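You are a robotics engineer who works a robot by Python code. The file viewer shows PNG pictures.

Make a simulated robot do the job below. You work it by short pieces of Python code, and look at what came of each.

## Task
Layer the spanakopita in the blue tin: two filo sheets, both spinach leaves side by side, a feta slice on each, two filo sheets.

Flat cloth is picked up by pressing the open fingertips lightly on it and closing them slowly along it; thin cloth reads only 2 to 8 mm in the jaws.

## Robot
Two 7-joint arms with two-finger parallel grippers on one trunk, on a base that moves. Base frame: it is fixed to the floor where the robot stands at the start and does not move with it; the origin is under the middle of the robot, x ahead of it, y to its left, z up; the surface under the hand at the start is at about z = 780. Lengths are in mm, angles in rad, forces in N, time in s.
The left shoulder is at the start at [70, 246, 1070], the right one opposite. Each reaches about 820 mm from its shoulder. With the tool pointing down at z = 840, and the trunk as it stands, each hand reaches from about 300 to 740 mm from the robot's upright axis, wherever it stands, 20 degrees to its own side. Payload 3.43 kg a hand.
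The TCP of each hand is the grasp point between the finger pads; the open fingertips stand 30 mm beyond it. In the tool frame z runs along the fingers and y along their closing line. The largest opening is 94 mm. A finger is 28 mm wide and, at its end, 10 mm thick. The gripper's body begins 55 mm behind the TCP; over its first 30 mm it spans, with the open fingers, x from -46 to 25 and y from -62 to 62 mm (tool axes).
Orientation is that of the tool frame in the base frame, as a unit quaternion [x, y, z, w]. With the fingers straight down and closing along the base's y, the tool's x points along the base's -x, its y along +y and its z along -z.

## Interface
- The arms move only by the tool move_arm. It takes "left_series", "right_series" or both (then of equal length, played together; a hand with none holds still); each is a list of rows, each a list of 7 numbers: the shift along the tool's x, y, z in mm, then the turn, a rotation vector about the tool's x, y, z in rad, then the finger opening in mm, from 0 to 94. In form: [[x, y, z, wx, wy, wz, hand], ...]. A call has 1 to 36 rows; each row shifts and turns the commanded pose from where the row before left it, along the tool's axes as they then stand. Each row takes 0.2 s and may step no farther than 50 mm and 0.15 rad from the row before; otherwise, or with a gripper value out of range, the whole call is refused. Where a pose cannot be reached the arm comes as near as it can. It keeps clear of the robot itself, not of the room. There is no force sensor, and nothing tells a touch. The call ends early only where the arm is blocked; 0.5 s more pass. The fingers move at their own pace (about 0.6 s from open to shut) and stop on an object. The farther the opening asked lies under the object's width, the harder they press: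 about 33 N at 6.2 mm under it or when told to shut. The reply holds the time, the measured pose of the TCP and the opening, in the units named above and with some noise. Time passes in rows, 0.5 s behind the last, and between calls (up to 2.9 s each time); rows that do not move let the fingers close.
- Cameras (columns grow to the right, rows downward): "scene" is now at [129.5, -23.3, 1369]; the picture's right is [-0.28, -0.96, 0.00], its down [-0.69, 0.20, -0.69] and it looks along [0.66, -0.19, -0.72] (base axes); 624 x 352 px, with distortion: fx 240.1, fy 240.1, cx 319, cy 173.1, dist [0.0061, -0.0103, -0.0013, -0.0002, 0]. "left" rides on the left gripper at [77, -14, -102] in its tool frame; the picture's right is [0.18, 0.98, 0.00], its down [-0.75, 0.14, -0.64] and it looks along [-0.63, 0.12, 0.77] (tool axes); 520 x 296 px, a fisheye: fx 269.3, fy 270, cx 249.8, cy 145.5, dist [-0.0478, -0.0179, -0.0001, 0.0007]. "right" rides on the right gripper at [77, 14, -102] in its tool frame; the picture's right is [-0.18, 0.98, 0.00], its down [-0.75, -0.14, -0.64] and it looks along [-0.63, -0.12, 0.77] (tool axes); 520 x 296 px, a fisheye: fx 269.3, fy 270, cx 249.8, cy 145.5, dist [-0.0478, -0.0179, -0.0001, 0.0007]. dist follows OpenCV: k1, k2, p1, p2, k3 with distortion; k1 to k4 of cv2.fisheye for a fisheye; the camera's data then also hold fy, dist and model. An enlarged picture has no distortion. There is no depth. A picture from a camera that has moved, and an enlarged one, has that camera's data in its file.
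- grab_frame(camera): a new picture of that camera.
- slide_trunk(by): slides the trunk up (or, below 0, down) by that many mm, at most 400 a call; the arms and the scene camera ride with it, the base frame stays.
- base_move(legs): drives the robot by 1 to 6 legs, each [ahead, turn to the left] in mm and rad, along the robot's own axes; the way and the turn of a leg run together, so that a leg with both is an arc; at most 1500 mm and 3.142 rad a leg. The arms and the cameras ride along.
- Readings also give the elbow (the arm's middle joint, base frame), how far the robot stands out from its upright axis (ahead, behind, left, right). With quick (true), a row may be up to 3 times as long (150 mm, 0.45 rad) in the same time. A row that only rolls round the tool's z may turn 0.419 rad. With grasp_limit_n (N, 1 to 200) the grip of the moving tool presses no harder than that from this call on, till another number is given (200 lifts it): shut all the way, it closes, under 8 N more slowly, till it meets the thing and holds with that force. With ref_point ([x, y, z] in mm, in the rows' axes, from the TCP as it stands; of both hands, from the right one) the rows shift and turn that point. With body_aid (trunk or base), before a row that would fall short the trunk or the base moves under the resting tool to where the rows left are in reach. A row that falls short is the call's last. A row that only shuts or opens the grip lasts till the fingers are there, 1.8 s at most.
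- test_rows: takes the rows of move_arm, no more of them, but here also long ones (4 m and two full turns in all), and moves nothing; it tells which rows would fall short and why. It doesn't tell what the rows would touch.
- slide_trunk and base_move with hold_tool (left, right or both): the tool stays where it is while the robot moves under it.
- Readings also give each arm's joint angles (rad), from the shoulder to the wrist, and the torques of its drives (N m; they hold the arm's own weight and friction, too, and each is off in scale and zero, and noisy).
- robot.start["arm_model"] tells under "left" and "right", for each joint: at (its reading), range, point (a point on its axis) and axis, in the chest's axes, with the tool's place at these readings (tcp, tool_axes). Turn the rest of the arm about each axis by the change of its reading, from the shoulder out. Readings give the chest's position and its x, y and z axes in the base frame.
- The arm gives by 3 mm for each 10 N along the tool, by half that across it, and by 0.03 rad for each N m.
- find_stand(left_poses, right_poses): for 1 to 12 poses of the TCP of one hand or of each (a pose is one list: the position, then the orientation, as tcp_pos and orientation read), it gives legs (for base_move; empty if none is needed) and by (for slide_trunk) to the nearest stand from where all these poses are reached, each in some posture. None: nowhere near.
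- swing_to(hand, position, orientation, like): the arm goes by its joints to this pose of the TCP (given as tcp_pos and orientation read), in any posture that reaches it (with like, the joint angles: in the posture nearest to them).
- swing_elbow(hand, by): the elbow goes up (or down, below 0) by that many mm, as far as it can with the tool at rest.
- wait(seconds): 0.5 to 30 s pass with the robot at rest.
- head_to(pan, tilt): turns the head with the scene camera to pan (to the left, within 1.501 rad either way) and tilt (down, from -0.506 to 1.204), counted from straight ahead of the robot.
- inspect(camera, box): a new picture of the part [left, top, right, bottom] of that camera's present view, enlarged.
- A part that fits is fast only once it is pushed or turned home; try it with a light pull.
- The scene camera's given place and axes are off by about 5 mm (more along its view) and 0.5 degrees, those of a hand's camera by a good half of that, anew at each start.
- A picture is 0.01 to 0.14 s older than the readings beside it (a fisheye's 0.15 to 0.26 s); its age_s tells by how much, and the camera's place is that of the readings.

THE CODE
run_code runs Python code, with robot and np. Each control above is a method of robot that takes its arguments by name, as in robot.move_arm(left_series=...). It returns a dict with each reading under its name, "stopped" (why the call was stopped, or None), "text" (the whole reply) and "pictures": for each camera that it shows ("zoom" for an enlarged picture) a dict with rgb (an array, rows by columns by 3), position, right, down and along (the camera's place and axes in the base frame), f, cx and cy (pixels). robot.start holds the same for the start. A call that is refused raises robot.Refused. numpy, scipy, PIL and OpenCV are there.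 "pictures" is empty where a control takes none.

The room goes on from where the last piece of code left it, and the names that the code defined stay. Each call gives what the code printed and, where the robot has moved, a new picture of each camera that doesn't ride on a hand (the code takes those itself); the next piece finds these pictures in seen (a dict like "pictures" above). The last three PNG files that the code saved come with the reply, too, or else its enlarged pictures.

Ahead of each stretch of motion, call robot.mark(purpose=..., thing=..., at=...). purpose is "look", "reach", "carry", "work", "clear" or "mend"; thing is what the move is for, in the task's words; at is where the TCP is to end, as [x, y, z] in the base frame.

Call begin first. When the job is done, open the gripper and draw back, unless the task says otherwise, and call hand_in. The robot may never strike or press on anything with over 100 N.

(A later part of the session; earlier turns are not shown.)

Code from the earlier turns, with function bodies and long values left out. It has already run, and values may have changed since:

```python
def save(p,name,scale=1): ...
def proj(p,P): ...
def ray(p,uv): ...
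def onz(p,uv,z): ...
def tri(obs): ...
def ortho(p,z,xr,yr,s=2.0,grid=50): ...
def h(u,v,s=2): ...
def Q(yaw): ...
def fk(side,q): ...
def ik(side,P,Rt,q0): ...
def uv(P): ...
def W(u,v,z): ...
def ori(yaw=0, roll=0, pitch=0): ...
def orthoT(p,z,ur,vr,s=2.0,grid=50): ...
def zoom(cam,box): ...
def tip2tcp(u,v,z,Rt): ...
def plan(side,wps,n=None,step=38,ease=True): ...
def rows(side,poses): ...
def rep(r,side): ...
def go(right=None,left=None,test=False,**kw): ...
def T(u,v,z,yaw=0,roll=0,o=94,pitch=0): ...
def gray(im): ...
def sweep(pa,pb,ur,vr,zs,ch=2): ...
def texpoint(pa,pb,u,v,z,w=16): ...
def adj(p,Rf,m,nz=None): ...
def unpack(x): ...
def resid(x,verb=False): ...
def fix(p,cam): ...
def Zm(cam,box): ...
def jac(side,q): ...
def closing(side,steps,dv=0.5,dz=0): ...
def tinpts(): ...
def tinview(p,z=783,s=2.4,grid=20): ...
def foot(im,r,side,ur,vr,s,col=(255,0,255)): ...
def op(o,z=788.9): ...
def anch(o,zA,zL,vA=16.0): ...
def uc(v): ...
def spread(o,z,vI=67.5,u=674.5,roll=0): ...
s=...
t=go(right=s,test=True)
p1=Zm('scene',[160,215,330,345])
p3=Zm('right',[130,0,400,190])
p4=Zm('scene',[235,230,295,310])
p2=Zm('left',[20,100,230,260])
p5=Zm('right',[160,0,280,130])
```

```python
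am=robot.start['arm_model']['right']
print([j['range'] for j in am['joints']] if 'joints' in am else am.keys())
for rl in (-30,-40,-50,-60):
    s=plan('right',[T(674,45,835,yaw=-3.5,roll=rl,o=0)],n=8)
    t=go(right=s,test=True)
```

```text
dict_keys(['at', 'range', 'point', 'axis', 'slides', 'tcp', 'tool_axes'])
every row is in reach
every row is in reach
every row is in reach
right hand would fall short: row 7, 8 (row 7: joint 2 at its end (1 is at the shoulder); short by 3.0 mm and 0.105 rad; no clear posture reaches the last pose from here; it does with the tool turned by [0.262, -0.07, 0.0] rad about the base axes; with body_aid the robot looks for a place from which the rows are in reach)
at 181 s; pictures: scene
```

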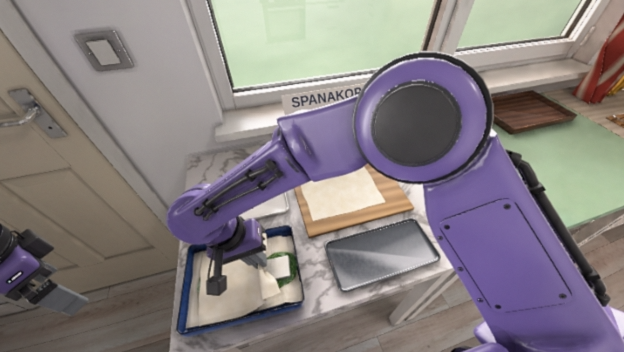

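```python
robot.mark(purpose='mend',thing='third filo sheet (folded hem)',at=[float(x) for x in T(673,38,834,yaw=-3.5,roll=-48)[0]])
s=plan('right',[T(673.5,50,837,yaw=-3.5,roll=-32,o=0),T(673,38,834,yaw=-3.5,roll=-48,o=0)],n=7)
t=go(right=s,test=True)
if 'every row' in t['text']:
    r=go(right=s)
    p4=Zm('scene',[160,215,330,345]); save(p4,'a.png',2)
    p6=Zm('scene',[245,235,305,305]); save(p6,'b.png',2)
    p5=Zm('right',[130,0,330,150]); save(p5,'c.png',2)
```

```text
every row is in reach
right tip [673.7  38.3 834. ] cmd tip [673.  38. 834.] rot err(mrad) [-4.9  1.8 -2.3] open 3.4
   q [1.885, -0.398, 0.979, 1.244, -0.175, -2.4, 2.375] tau [15.98, 2.37, 4.56, -3.94, 0.12, -0.85, 0.04] chest z 1069.6
t 183.7 stopped None
at 185 s; pictures: scene, a.png, b.png, c.png
```

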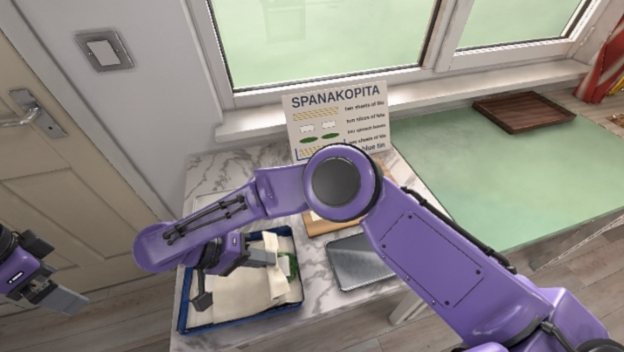

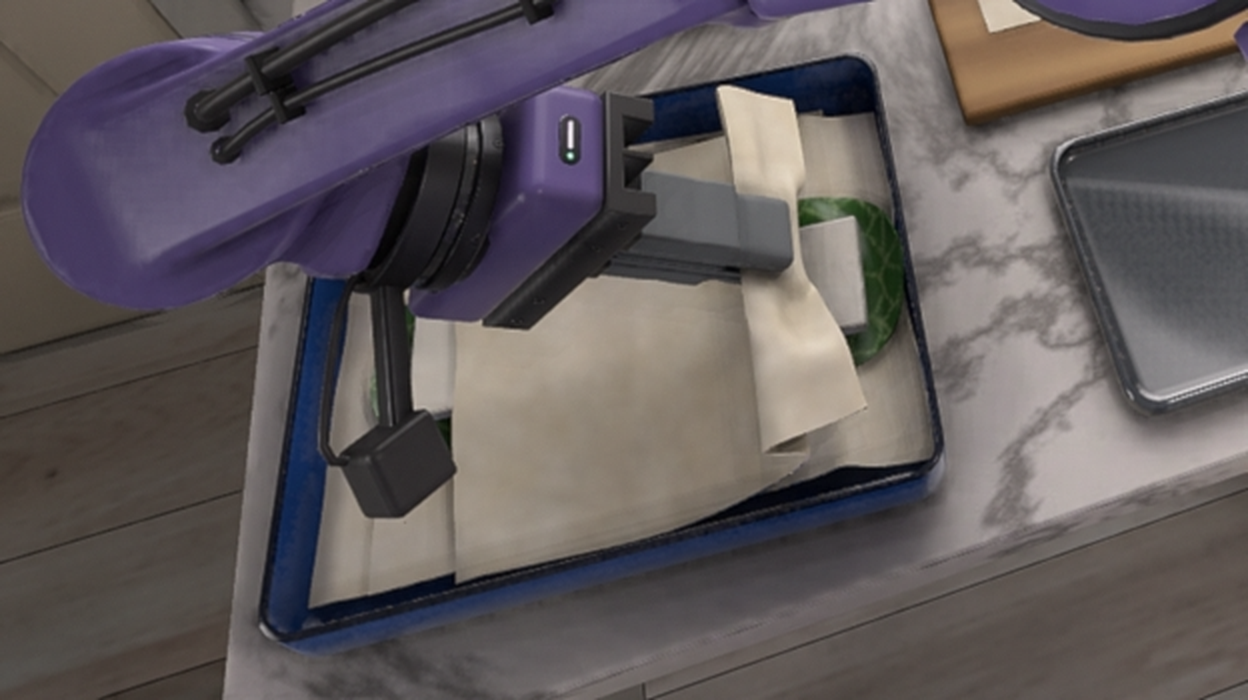

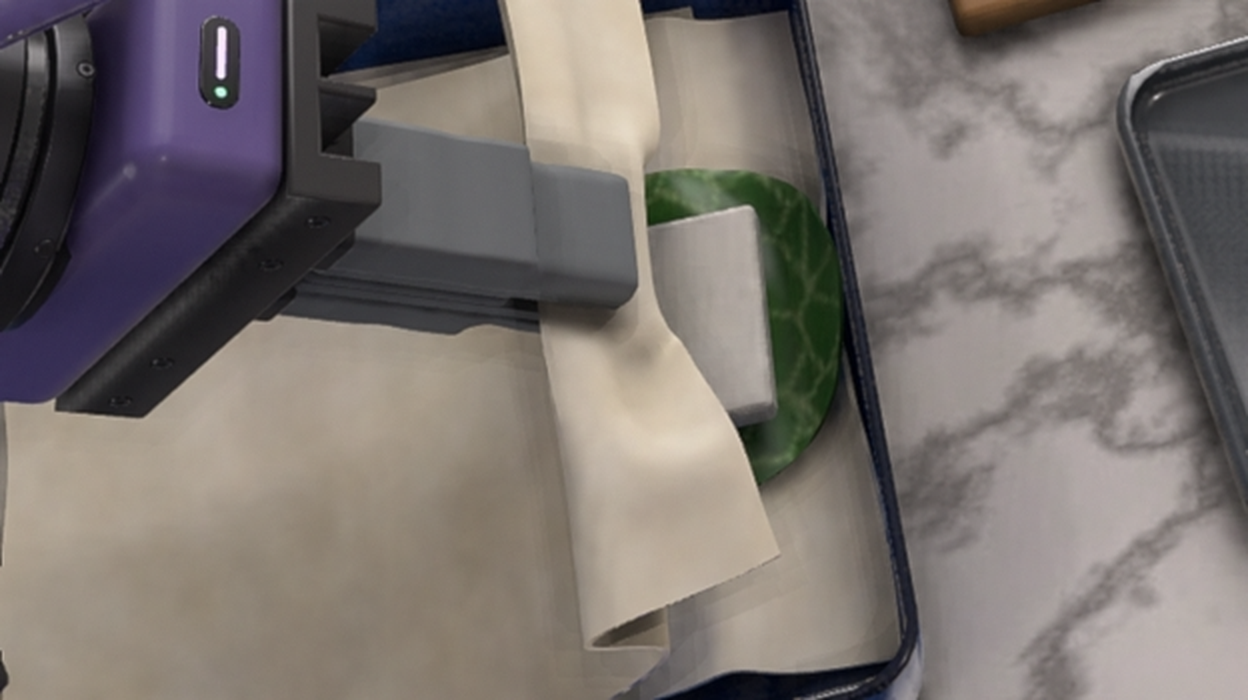

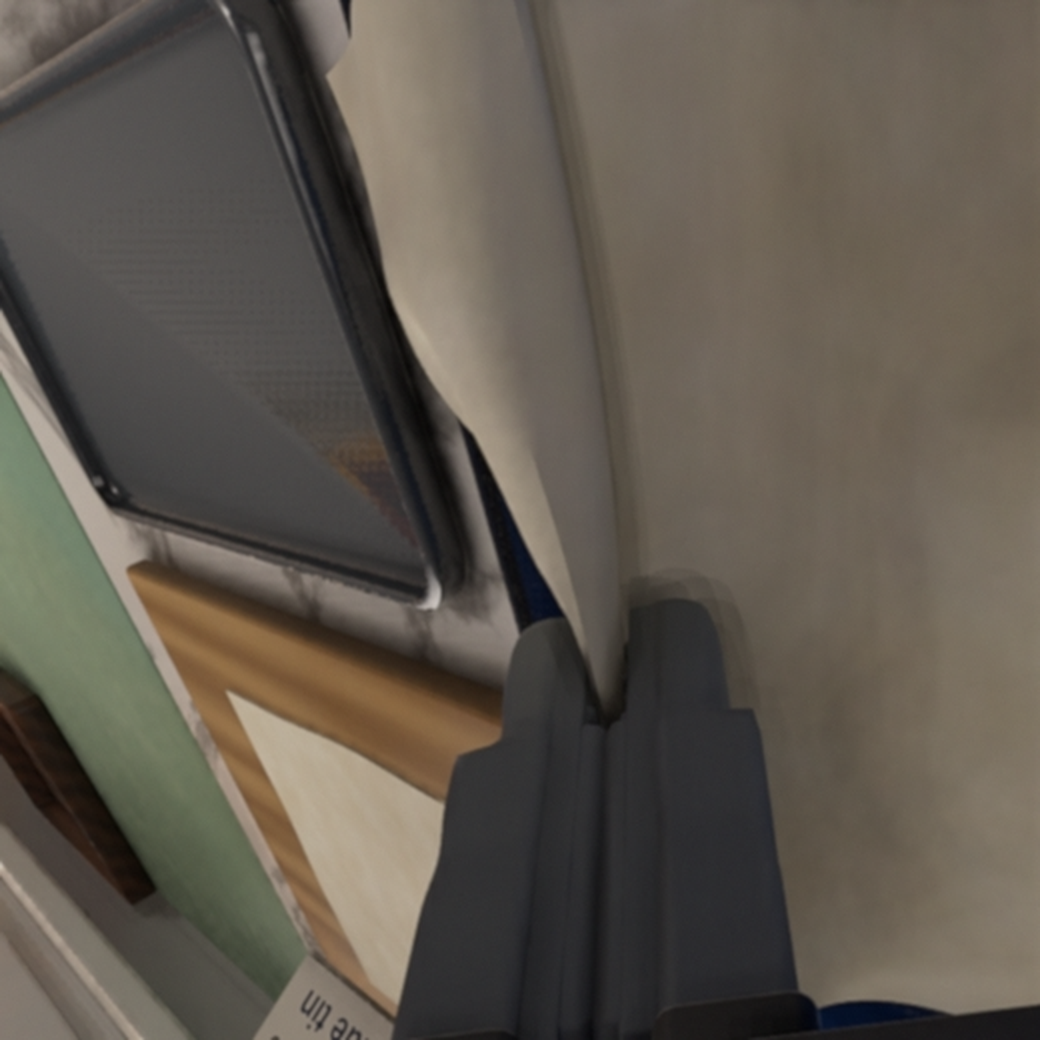

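```python
robot.mark(purpose='mend',thing='third filo sheet (folded hem)',at=[float(x) for x in T(674,60,814,yaw=-3.5,roll=-42)[0]])
wp=[(673,37,829,-48),(673,39,824,-48),(673,45,820,-48),(673.5,52,817,-46),(674,58,814,-43)]
s=[T(u,v,z,yaw=-3.5,roll=rl,o=0) for u,v,z,rl in wp]
t=go(right=s,test=True)
if 'every row' in t['text']:
    r=go(right=s)
    p4=Zm('scene',[160,215,330,345]); save(p4,'a.png',2)
    p6=Zm('scene',[245,235,305,305]); save(p6,'b.png',2)
    p5=Zm('right',[130,0,330,150]); save(p5,'c.png',2)
```

```text
every row is in reach
right tip [675.2  57.9 813. ] cmd tip [674.  58. 814.] rot err(mrad) [-0.7 -1.7 -0.7] open 3.4
   q [1.745, -0.353, 1.096, 1.211, -0.321, -2.426, 2.436] tau [14.9, 1.0, 6.02, -2.71, 0.16, -0.48, -0.06] chest z 1071.8
t 186.2 stopped None
at 187 s; pictures: scene, a.png, b.png, c.png
```

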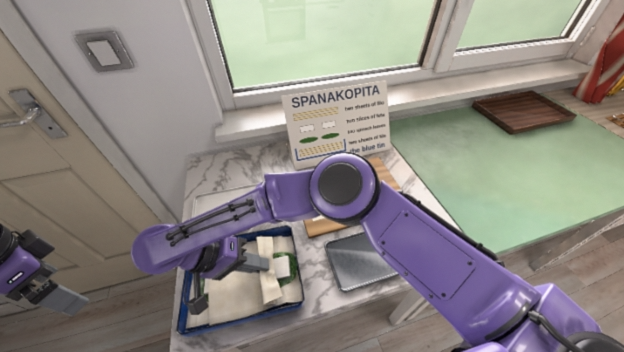

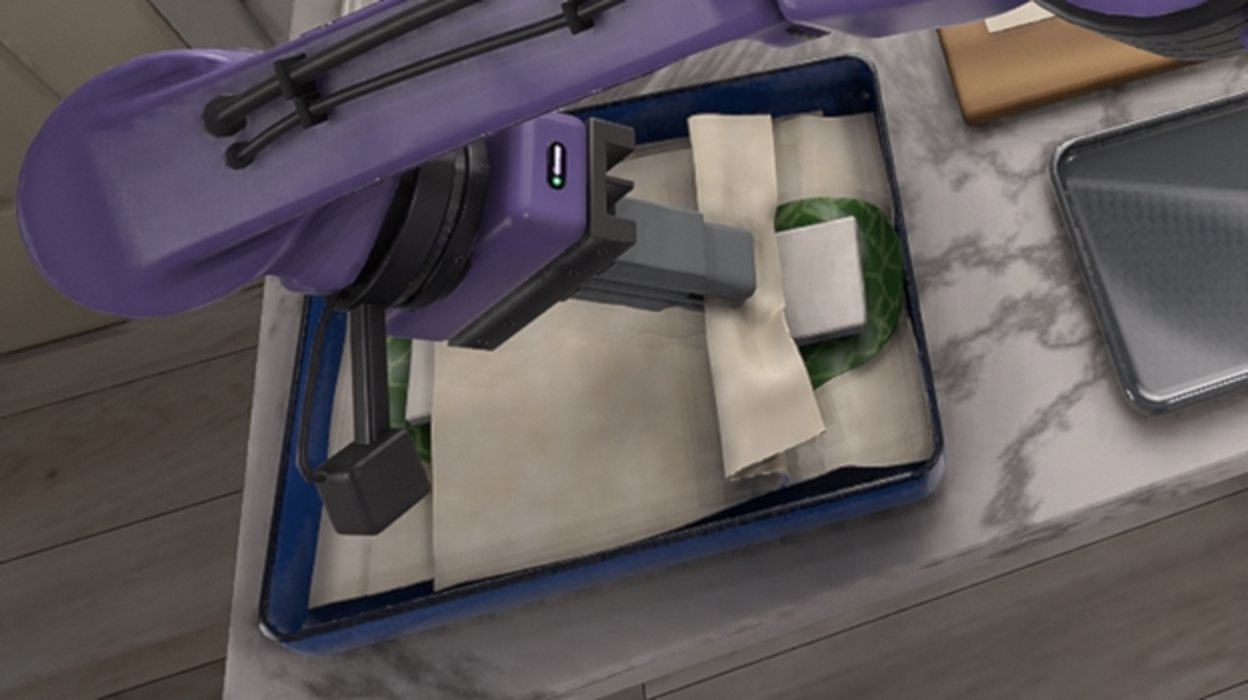

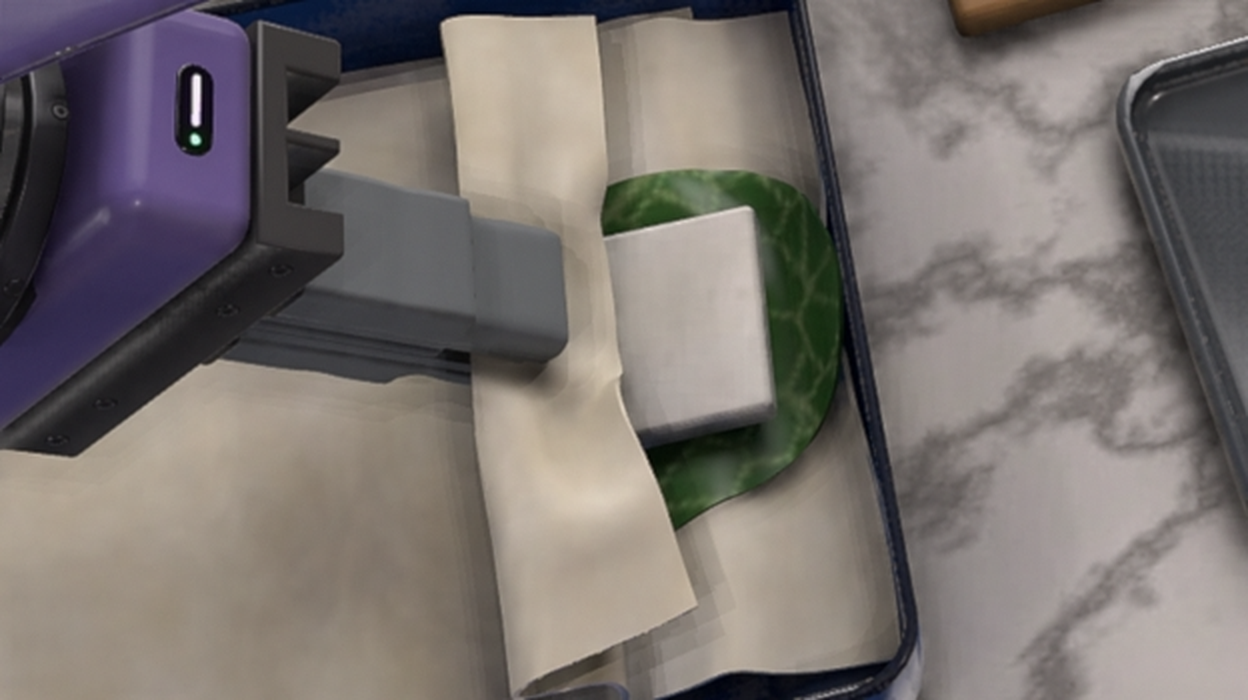

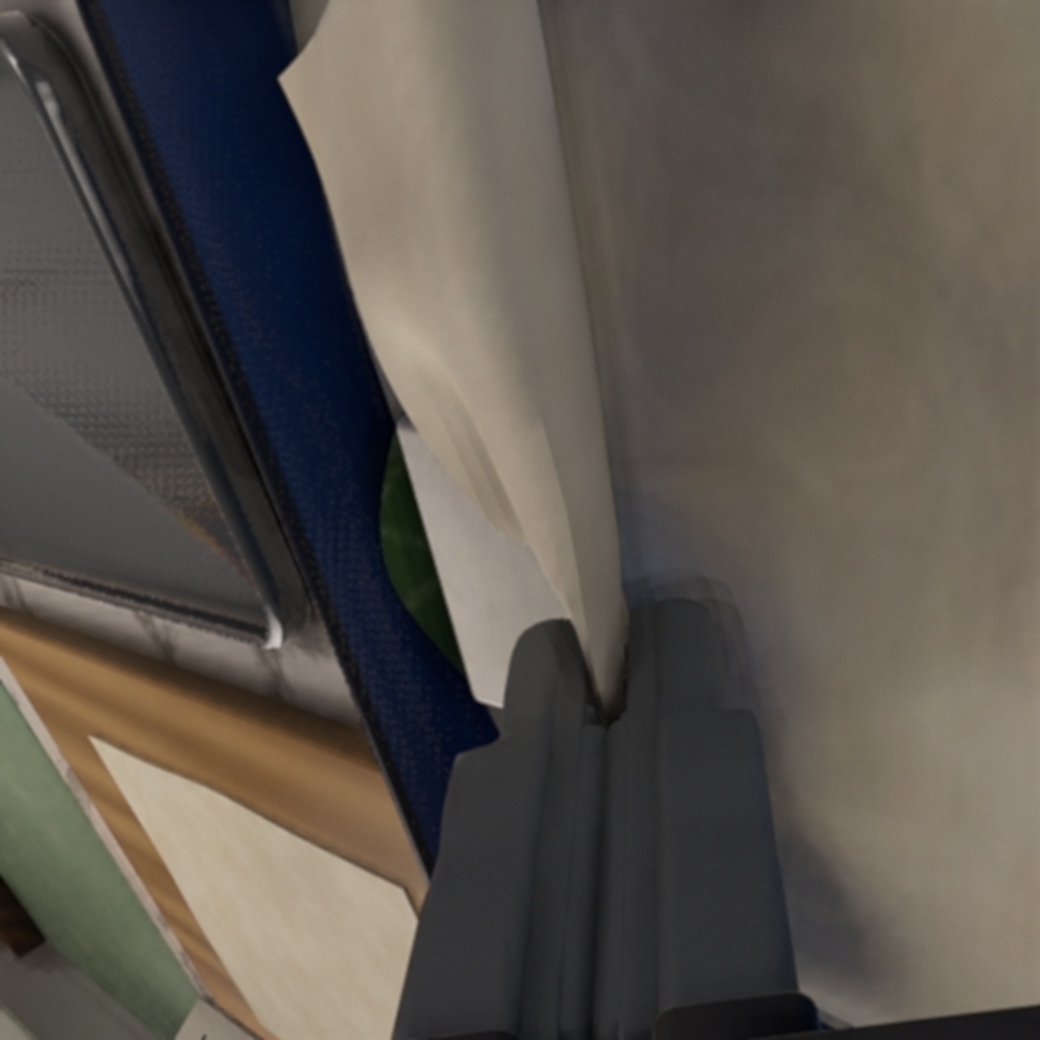

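```python
print('left edge',[np.round(uv(onz(p4,h(x,y),z)),1) for x,y,z in ((433,590,788),(432,420,801),(436,345,801))])
print('flap edge',[np.round(uv(onz(p6,h(x,y),z)),1) for x,y,z in ((696,603,798),(622,375,802),(603,220,802),(596,17,798))])
p7=Zm('scene',[262,255,292,285]); save(p7,'a.png',2)
p8=Zm('left',[30,60,200,190]); save(p8,'b.png',2)
p9=Zm('right',[0,0,520,296]); save(p9,'c.png',2)
```

```text
left edge [array([[594.3, 194.1, 788. ]]), array([[653.9, 191.6, 801. ]]), array([[685. , 190.7, 801. ]])]
flap edge [array([[605.4,  36.8, 798. ]]), array([[658. ,  44.2, 802. ]]), array([[696.7,  42.7, 802. ]]), array([[754.3,  36.2, 798. ]])]
at 187 s; pictures: a.png, b.png, c.png
```

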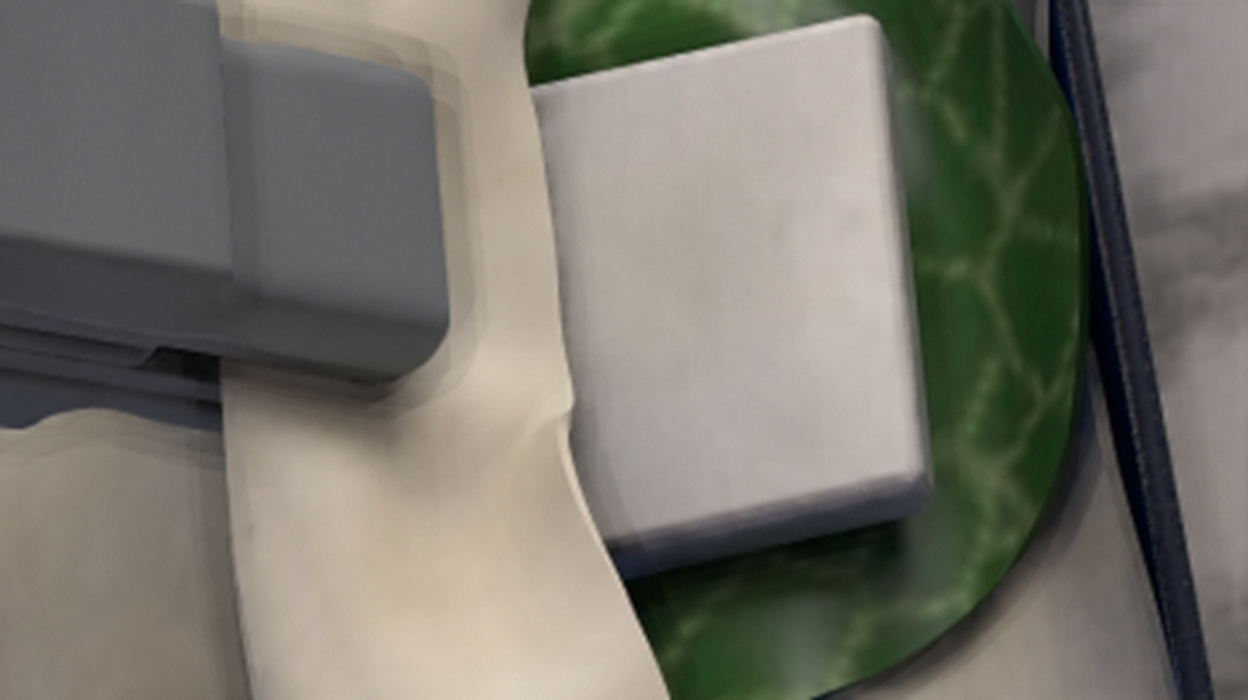

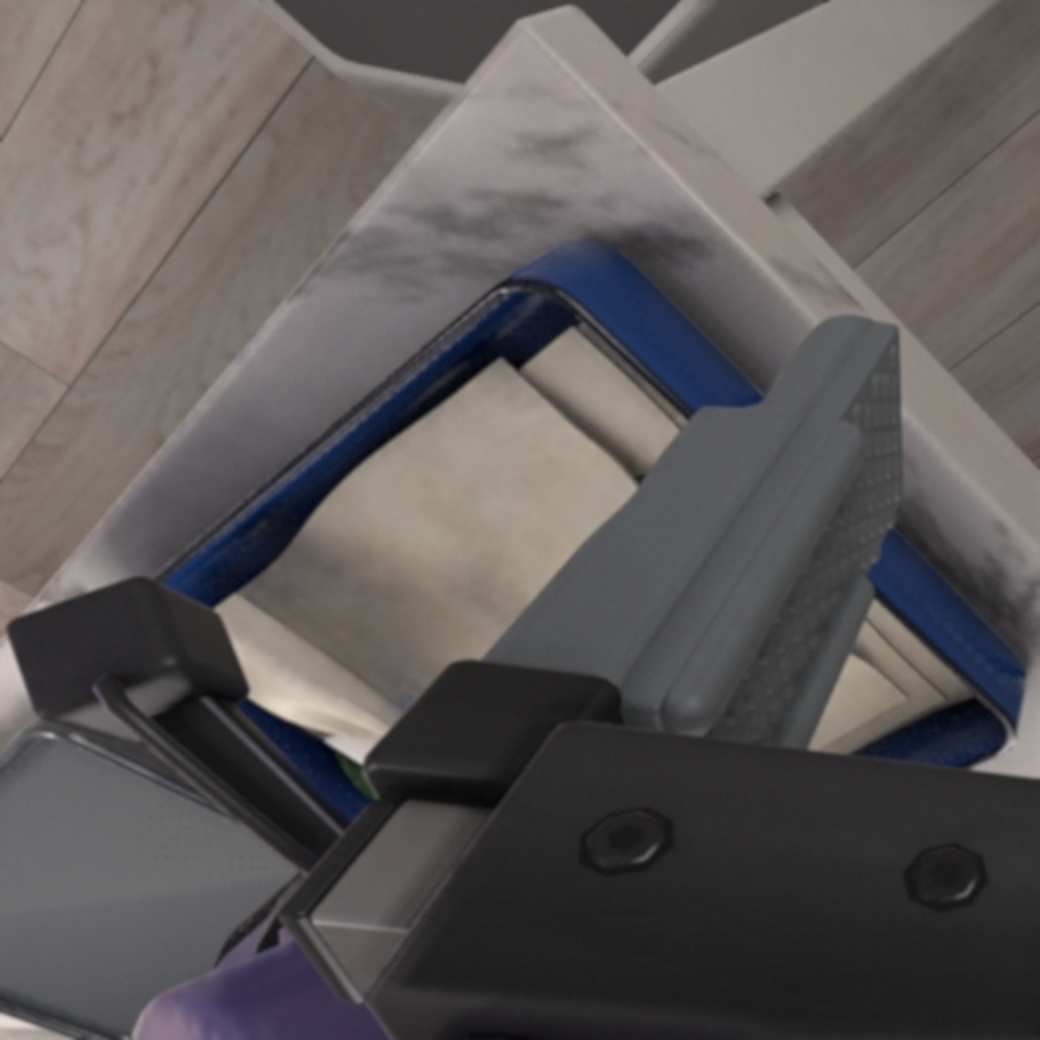

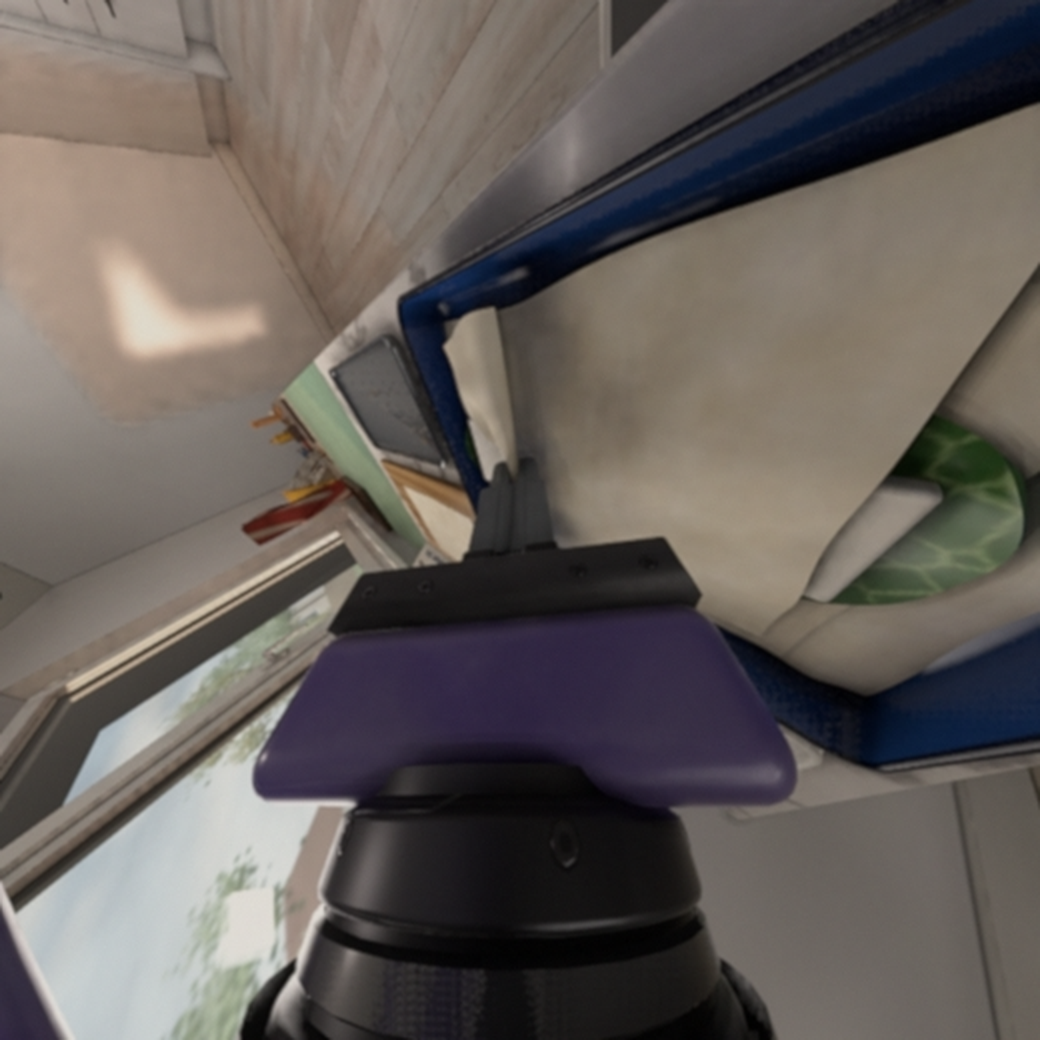

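```python
robot.mark(purpose='mend',thing='third filo sheet (folded hem)',at=[float(x) for x in T(674,69,804,yaw=-3.5,roll=0)[0]])
wp=[(674,62,812,-37.5),(674,65,810,-31),(674,67.5,808.3,-24),(674,69,806.8,-17),(674,69.5,805.6,-10),(674,69.5,804.6,-4),(674,69.5,804,0)]
s=[T(u,v,z,yaw=-3.5,roll=rl,o=0) for u,v,z,rl in wp]
t=go(right=s,test=True)
if 'every row' in t['text']:
    r=go(right=s)
    p4=Zm('scene',[160,215,330,345]); save(p4,'a.png',2)
    p6=Zm('scene',[245,235,305,305]); save(p6,'b.png',2)
    p5=Zm('right',[130,0,400,190]); save(p5,'c.png',2)
```

```text
every row is in reach
right tip [675.6  70.4 804.2] cmd tip [674.   69.5 804. ] rot err(mrad) [ 4.2 -3.7 -2.4] open 3.4
   q [1.466, 0.257, 1.541, 1.815, -1.093, -1.866, 2.217] tau [14.34, -1.79, 7.24, 1.61, 0.17, 0.29, 0.05] chest z 1068.4
t 188.7 stopped None
at 189 s; pictures: scene, a.png, b.png, c.png
```

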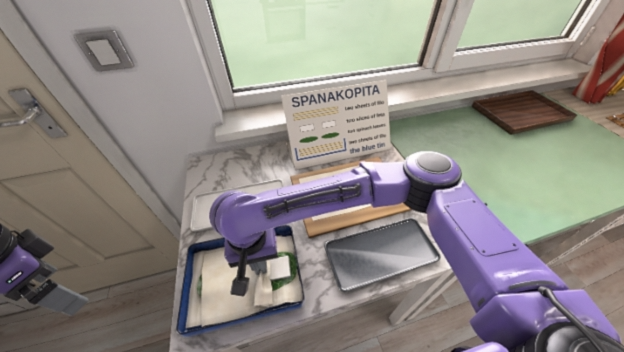

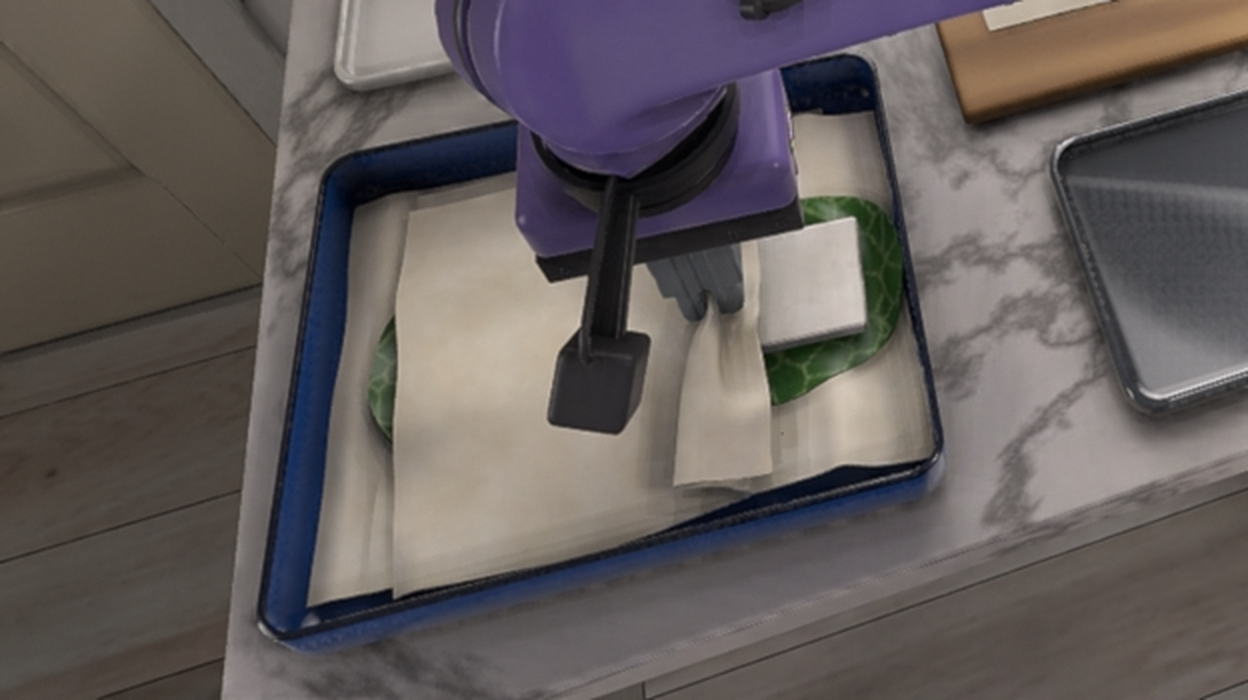

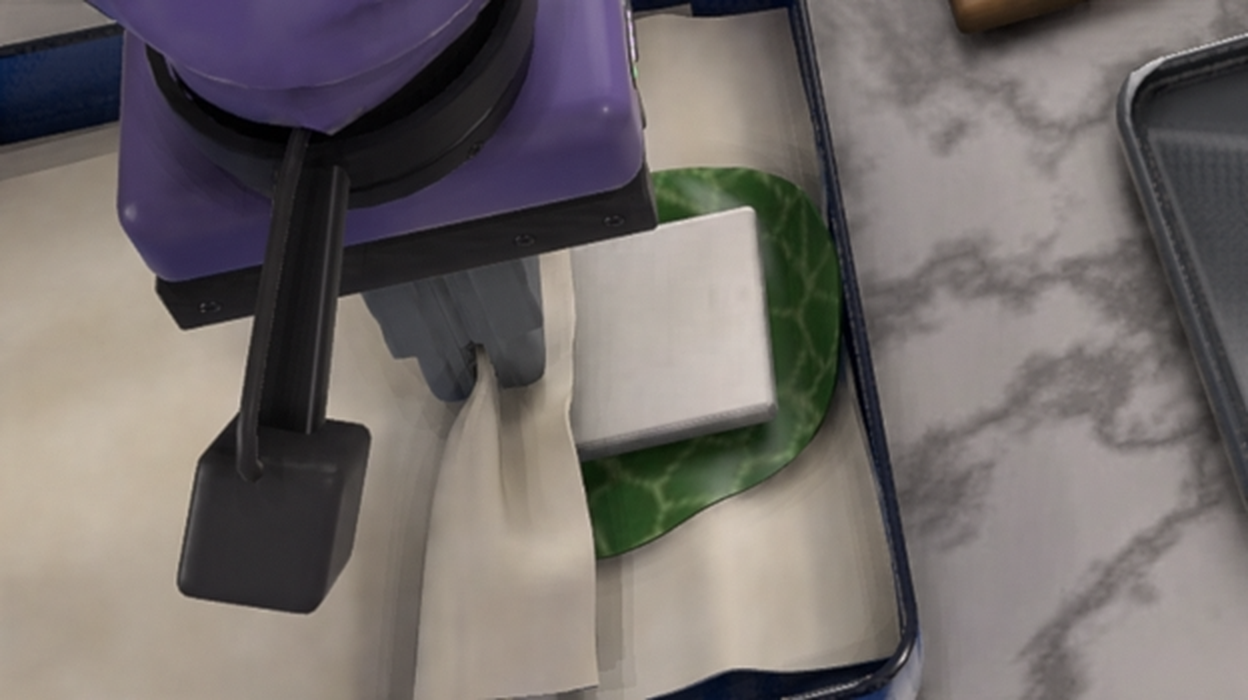

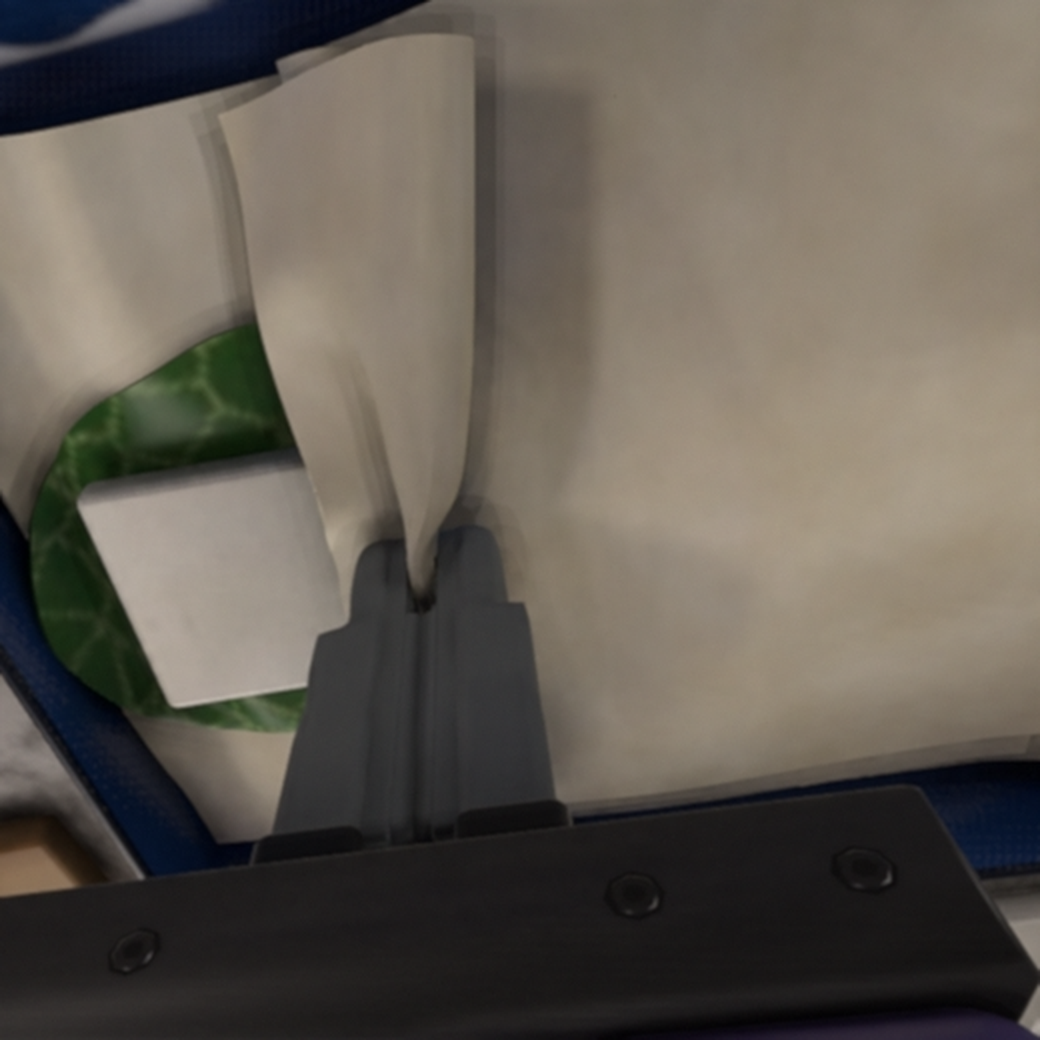

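```python
robot.mark(purpose='mend',thing='third filo sheet (folded hem)',at=[float(x) for x in T(674,55,800.5,yaw=-3.5,roll=0)[0]])
vI=71.2
s=[T(674,69.5,802,yaw=-3.5,o=0),T(674,69.5,800.3,yaw=-3.5,o=0),T(674,69.5,800.3,yaw=-3.5,o=0)]
for o in (8,13,18,23,28):
    s.append(spread(o,800.3,vI=vI,u=674))
for x in s: print(np.round(uv(x[0]),1),x[2])
r=go(right=s)
p4=Zm('scene',[160,215,330,345]); save(p4,'a.png',2)
p6=Zm('scene',[245,235,305,305]); save(p6,'b.png',2)
p5=Zm('right',[130,0,400,190]); save(p5,'c.png',2)
```

```text
[674.   69.5 832. ] 0
[674.   69.5 830.3] 0
[674.   69.5 830.3] 0
[673.8  67.2 830.3] 8
[673.7  64.7 830.3] 13
[673.6  62.2 830.3] 18
[673.4  59.7 830.3] 23
[673.3  57.2 830.3] 28
right tip [674.1  58.3 800.8] cmd tip [673.3  57.2 800.3] rot err(mrad) [ 6.   0.4 -2.4] open 27.9
   q [1.45, 0.298, 1.543, 1.85, -1.107, -1.862, 2.211] tau [15.01, -0.72, 6.39, 1.29, 0.16, -0.36, 0.0] chest z 1067.9
t 190.7 stopped None
at 191 s; pictures: scene, a.png, b.png, c.png
```

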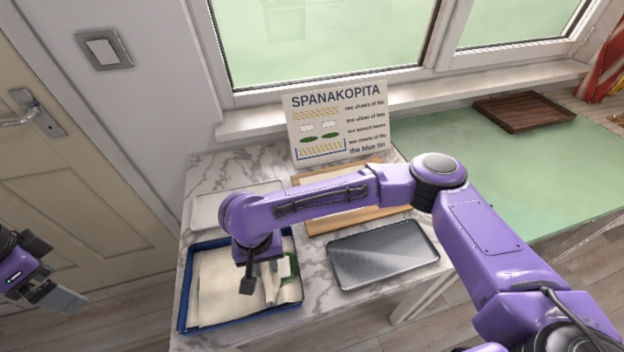

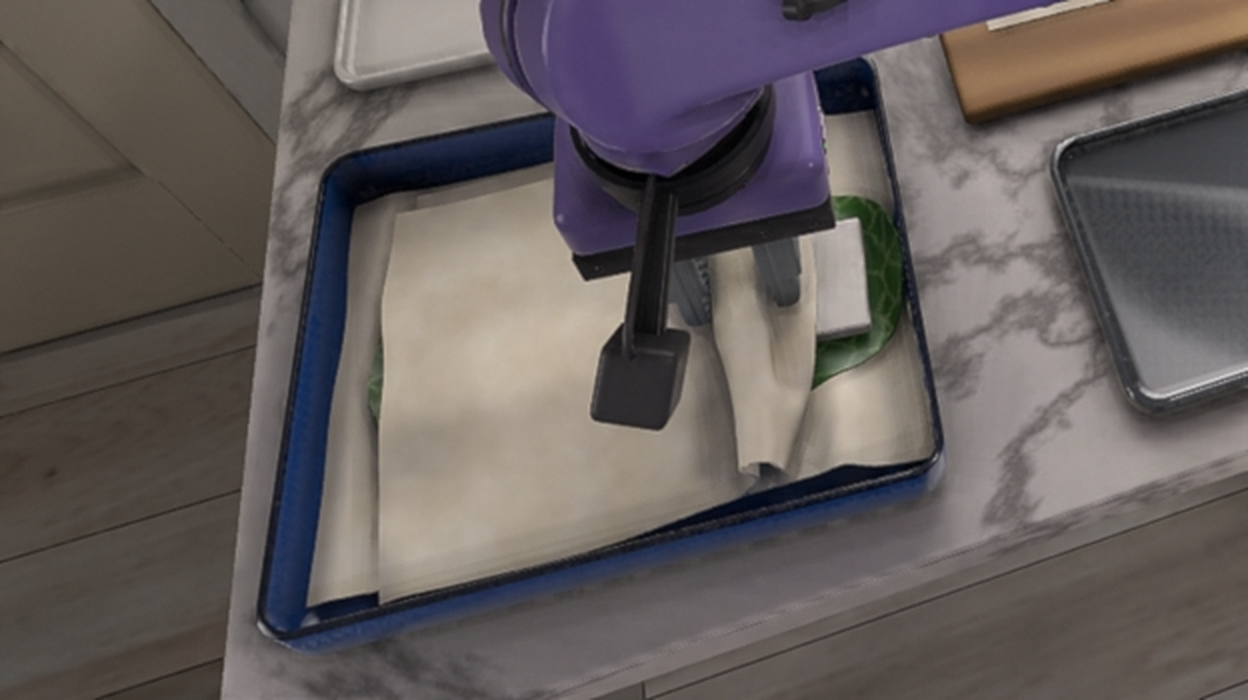

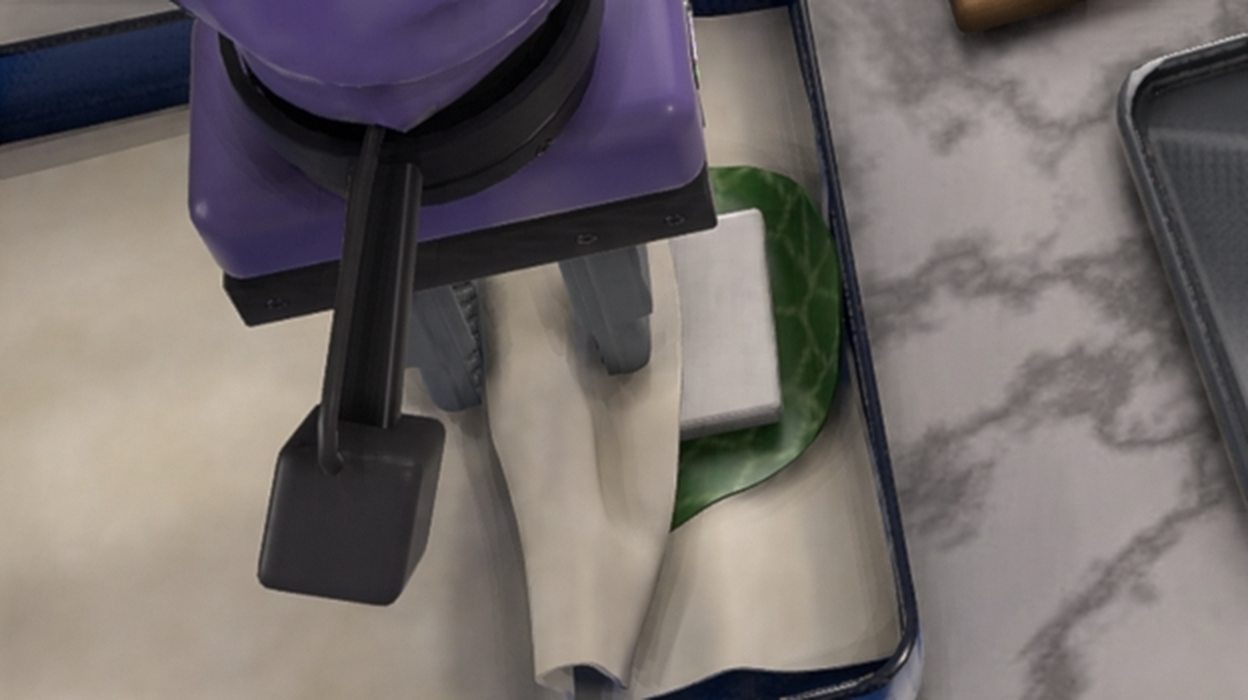

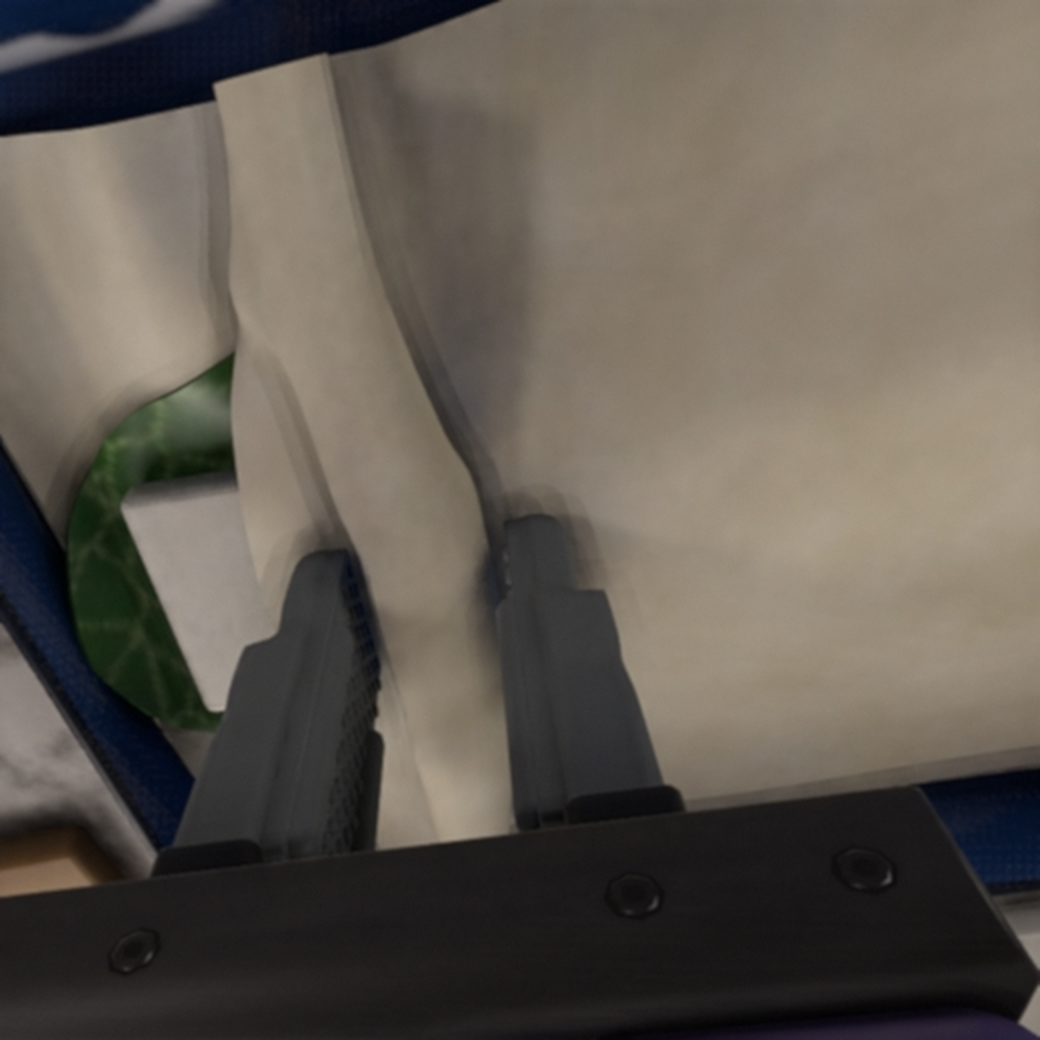

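```python
s=[spread(o,800.0,vI=vI,u=674) for o in (33,38,43,48)]
r=go(right=s)
p4=Zm('scene',[160,215,330,345]); save(p4,'a.png',2)
p6=Zm('scene',[245,240,310,315]); save(p6,'b.png',2)
p5=Zm('right',[130,0,400,190]); save(p5,'c.png',2)
```

```text
right tip [672.6  47.5 800.7] cmd tip [672.8  47.2 800. ] rot err(mrad) [ 2.   0.1 -2.4] open 48.2
   q [1.457, 0.33, 1.536, 1.878, -1.103, -1.859, 2.206] tau [14.9, -0.58, 5.87, 1.18, 0.18, -0.39, -0.07] chest z 1067.9
t 191.8 stopped None
at 192 s; pictures: scene, a.png, b.png, c.png
```

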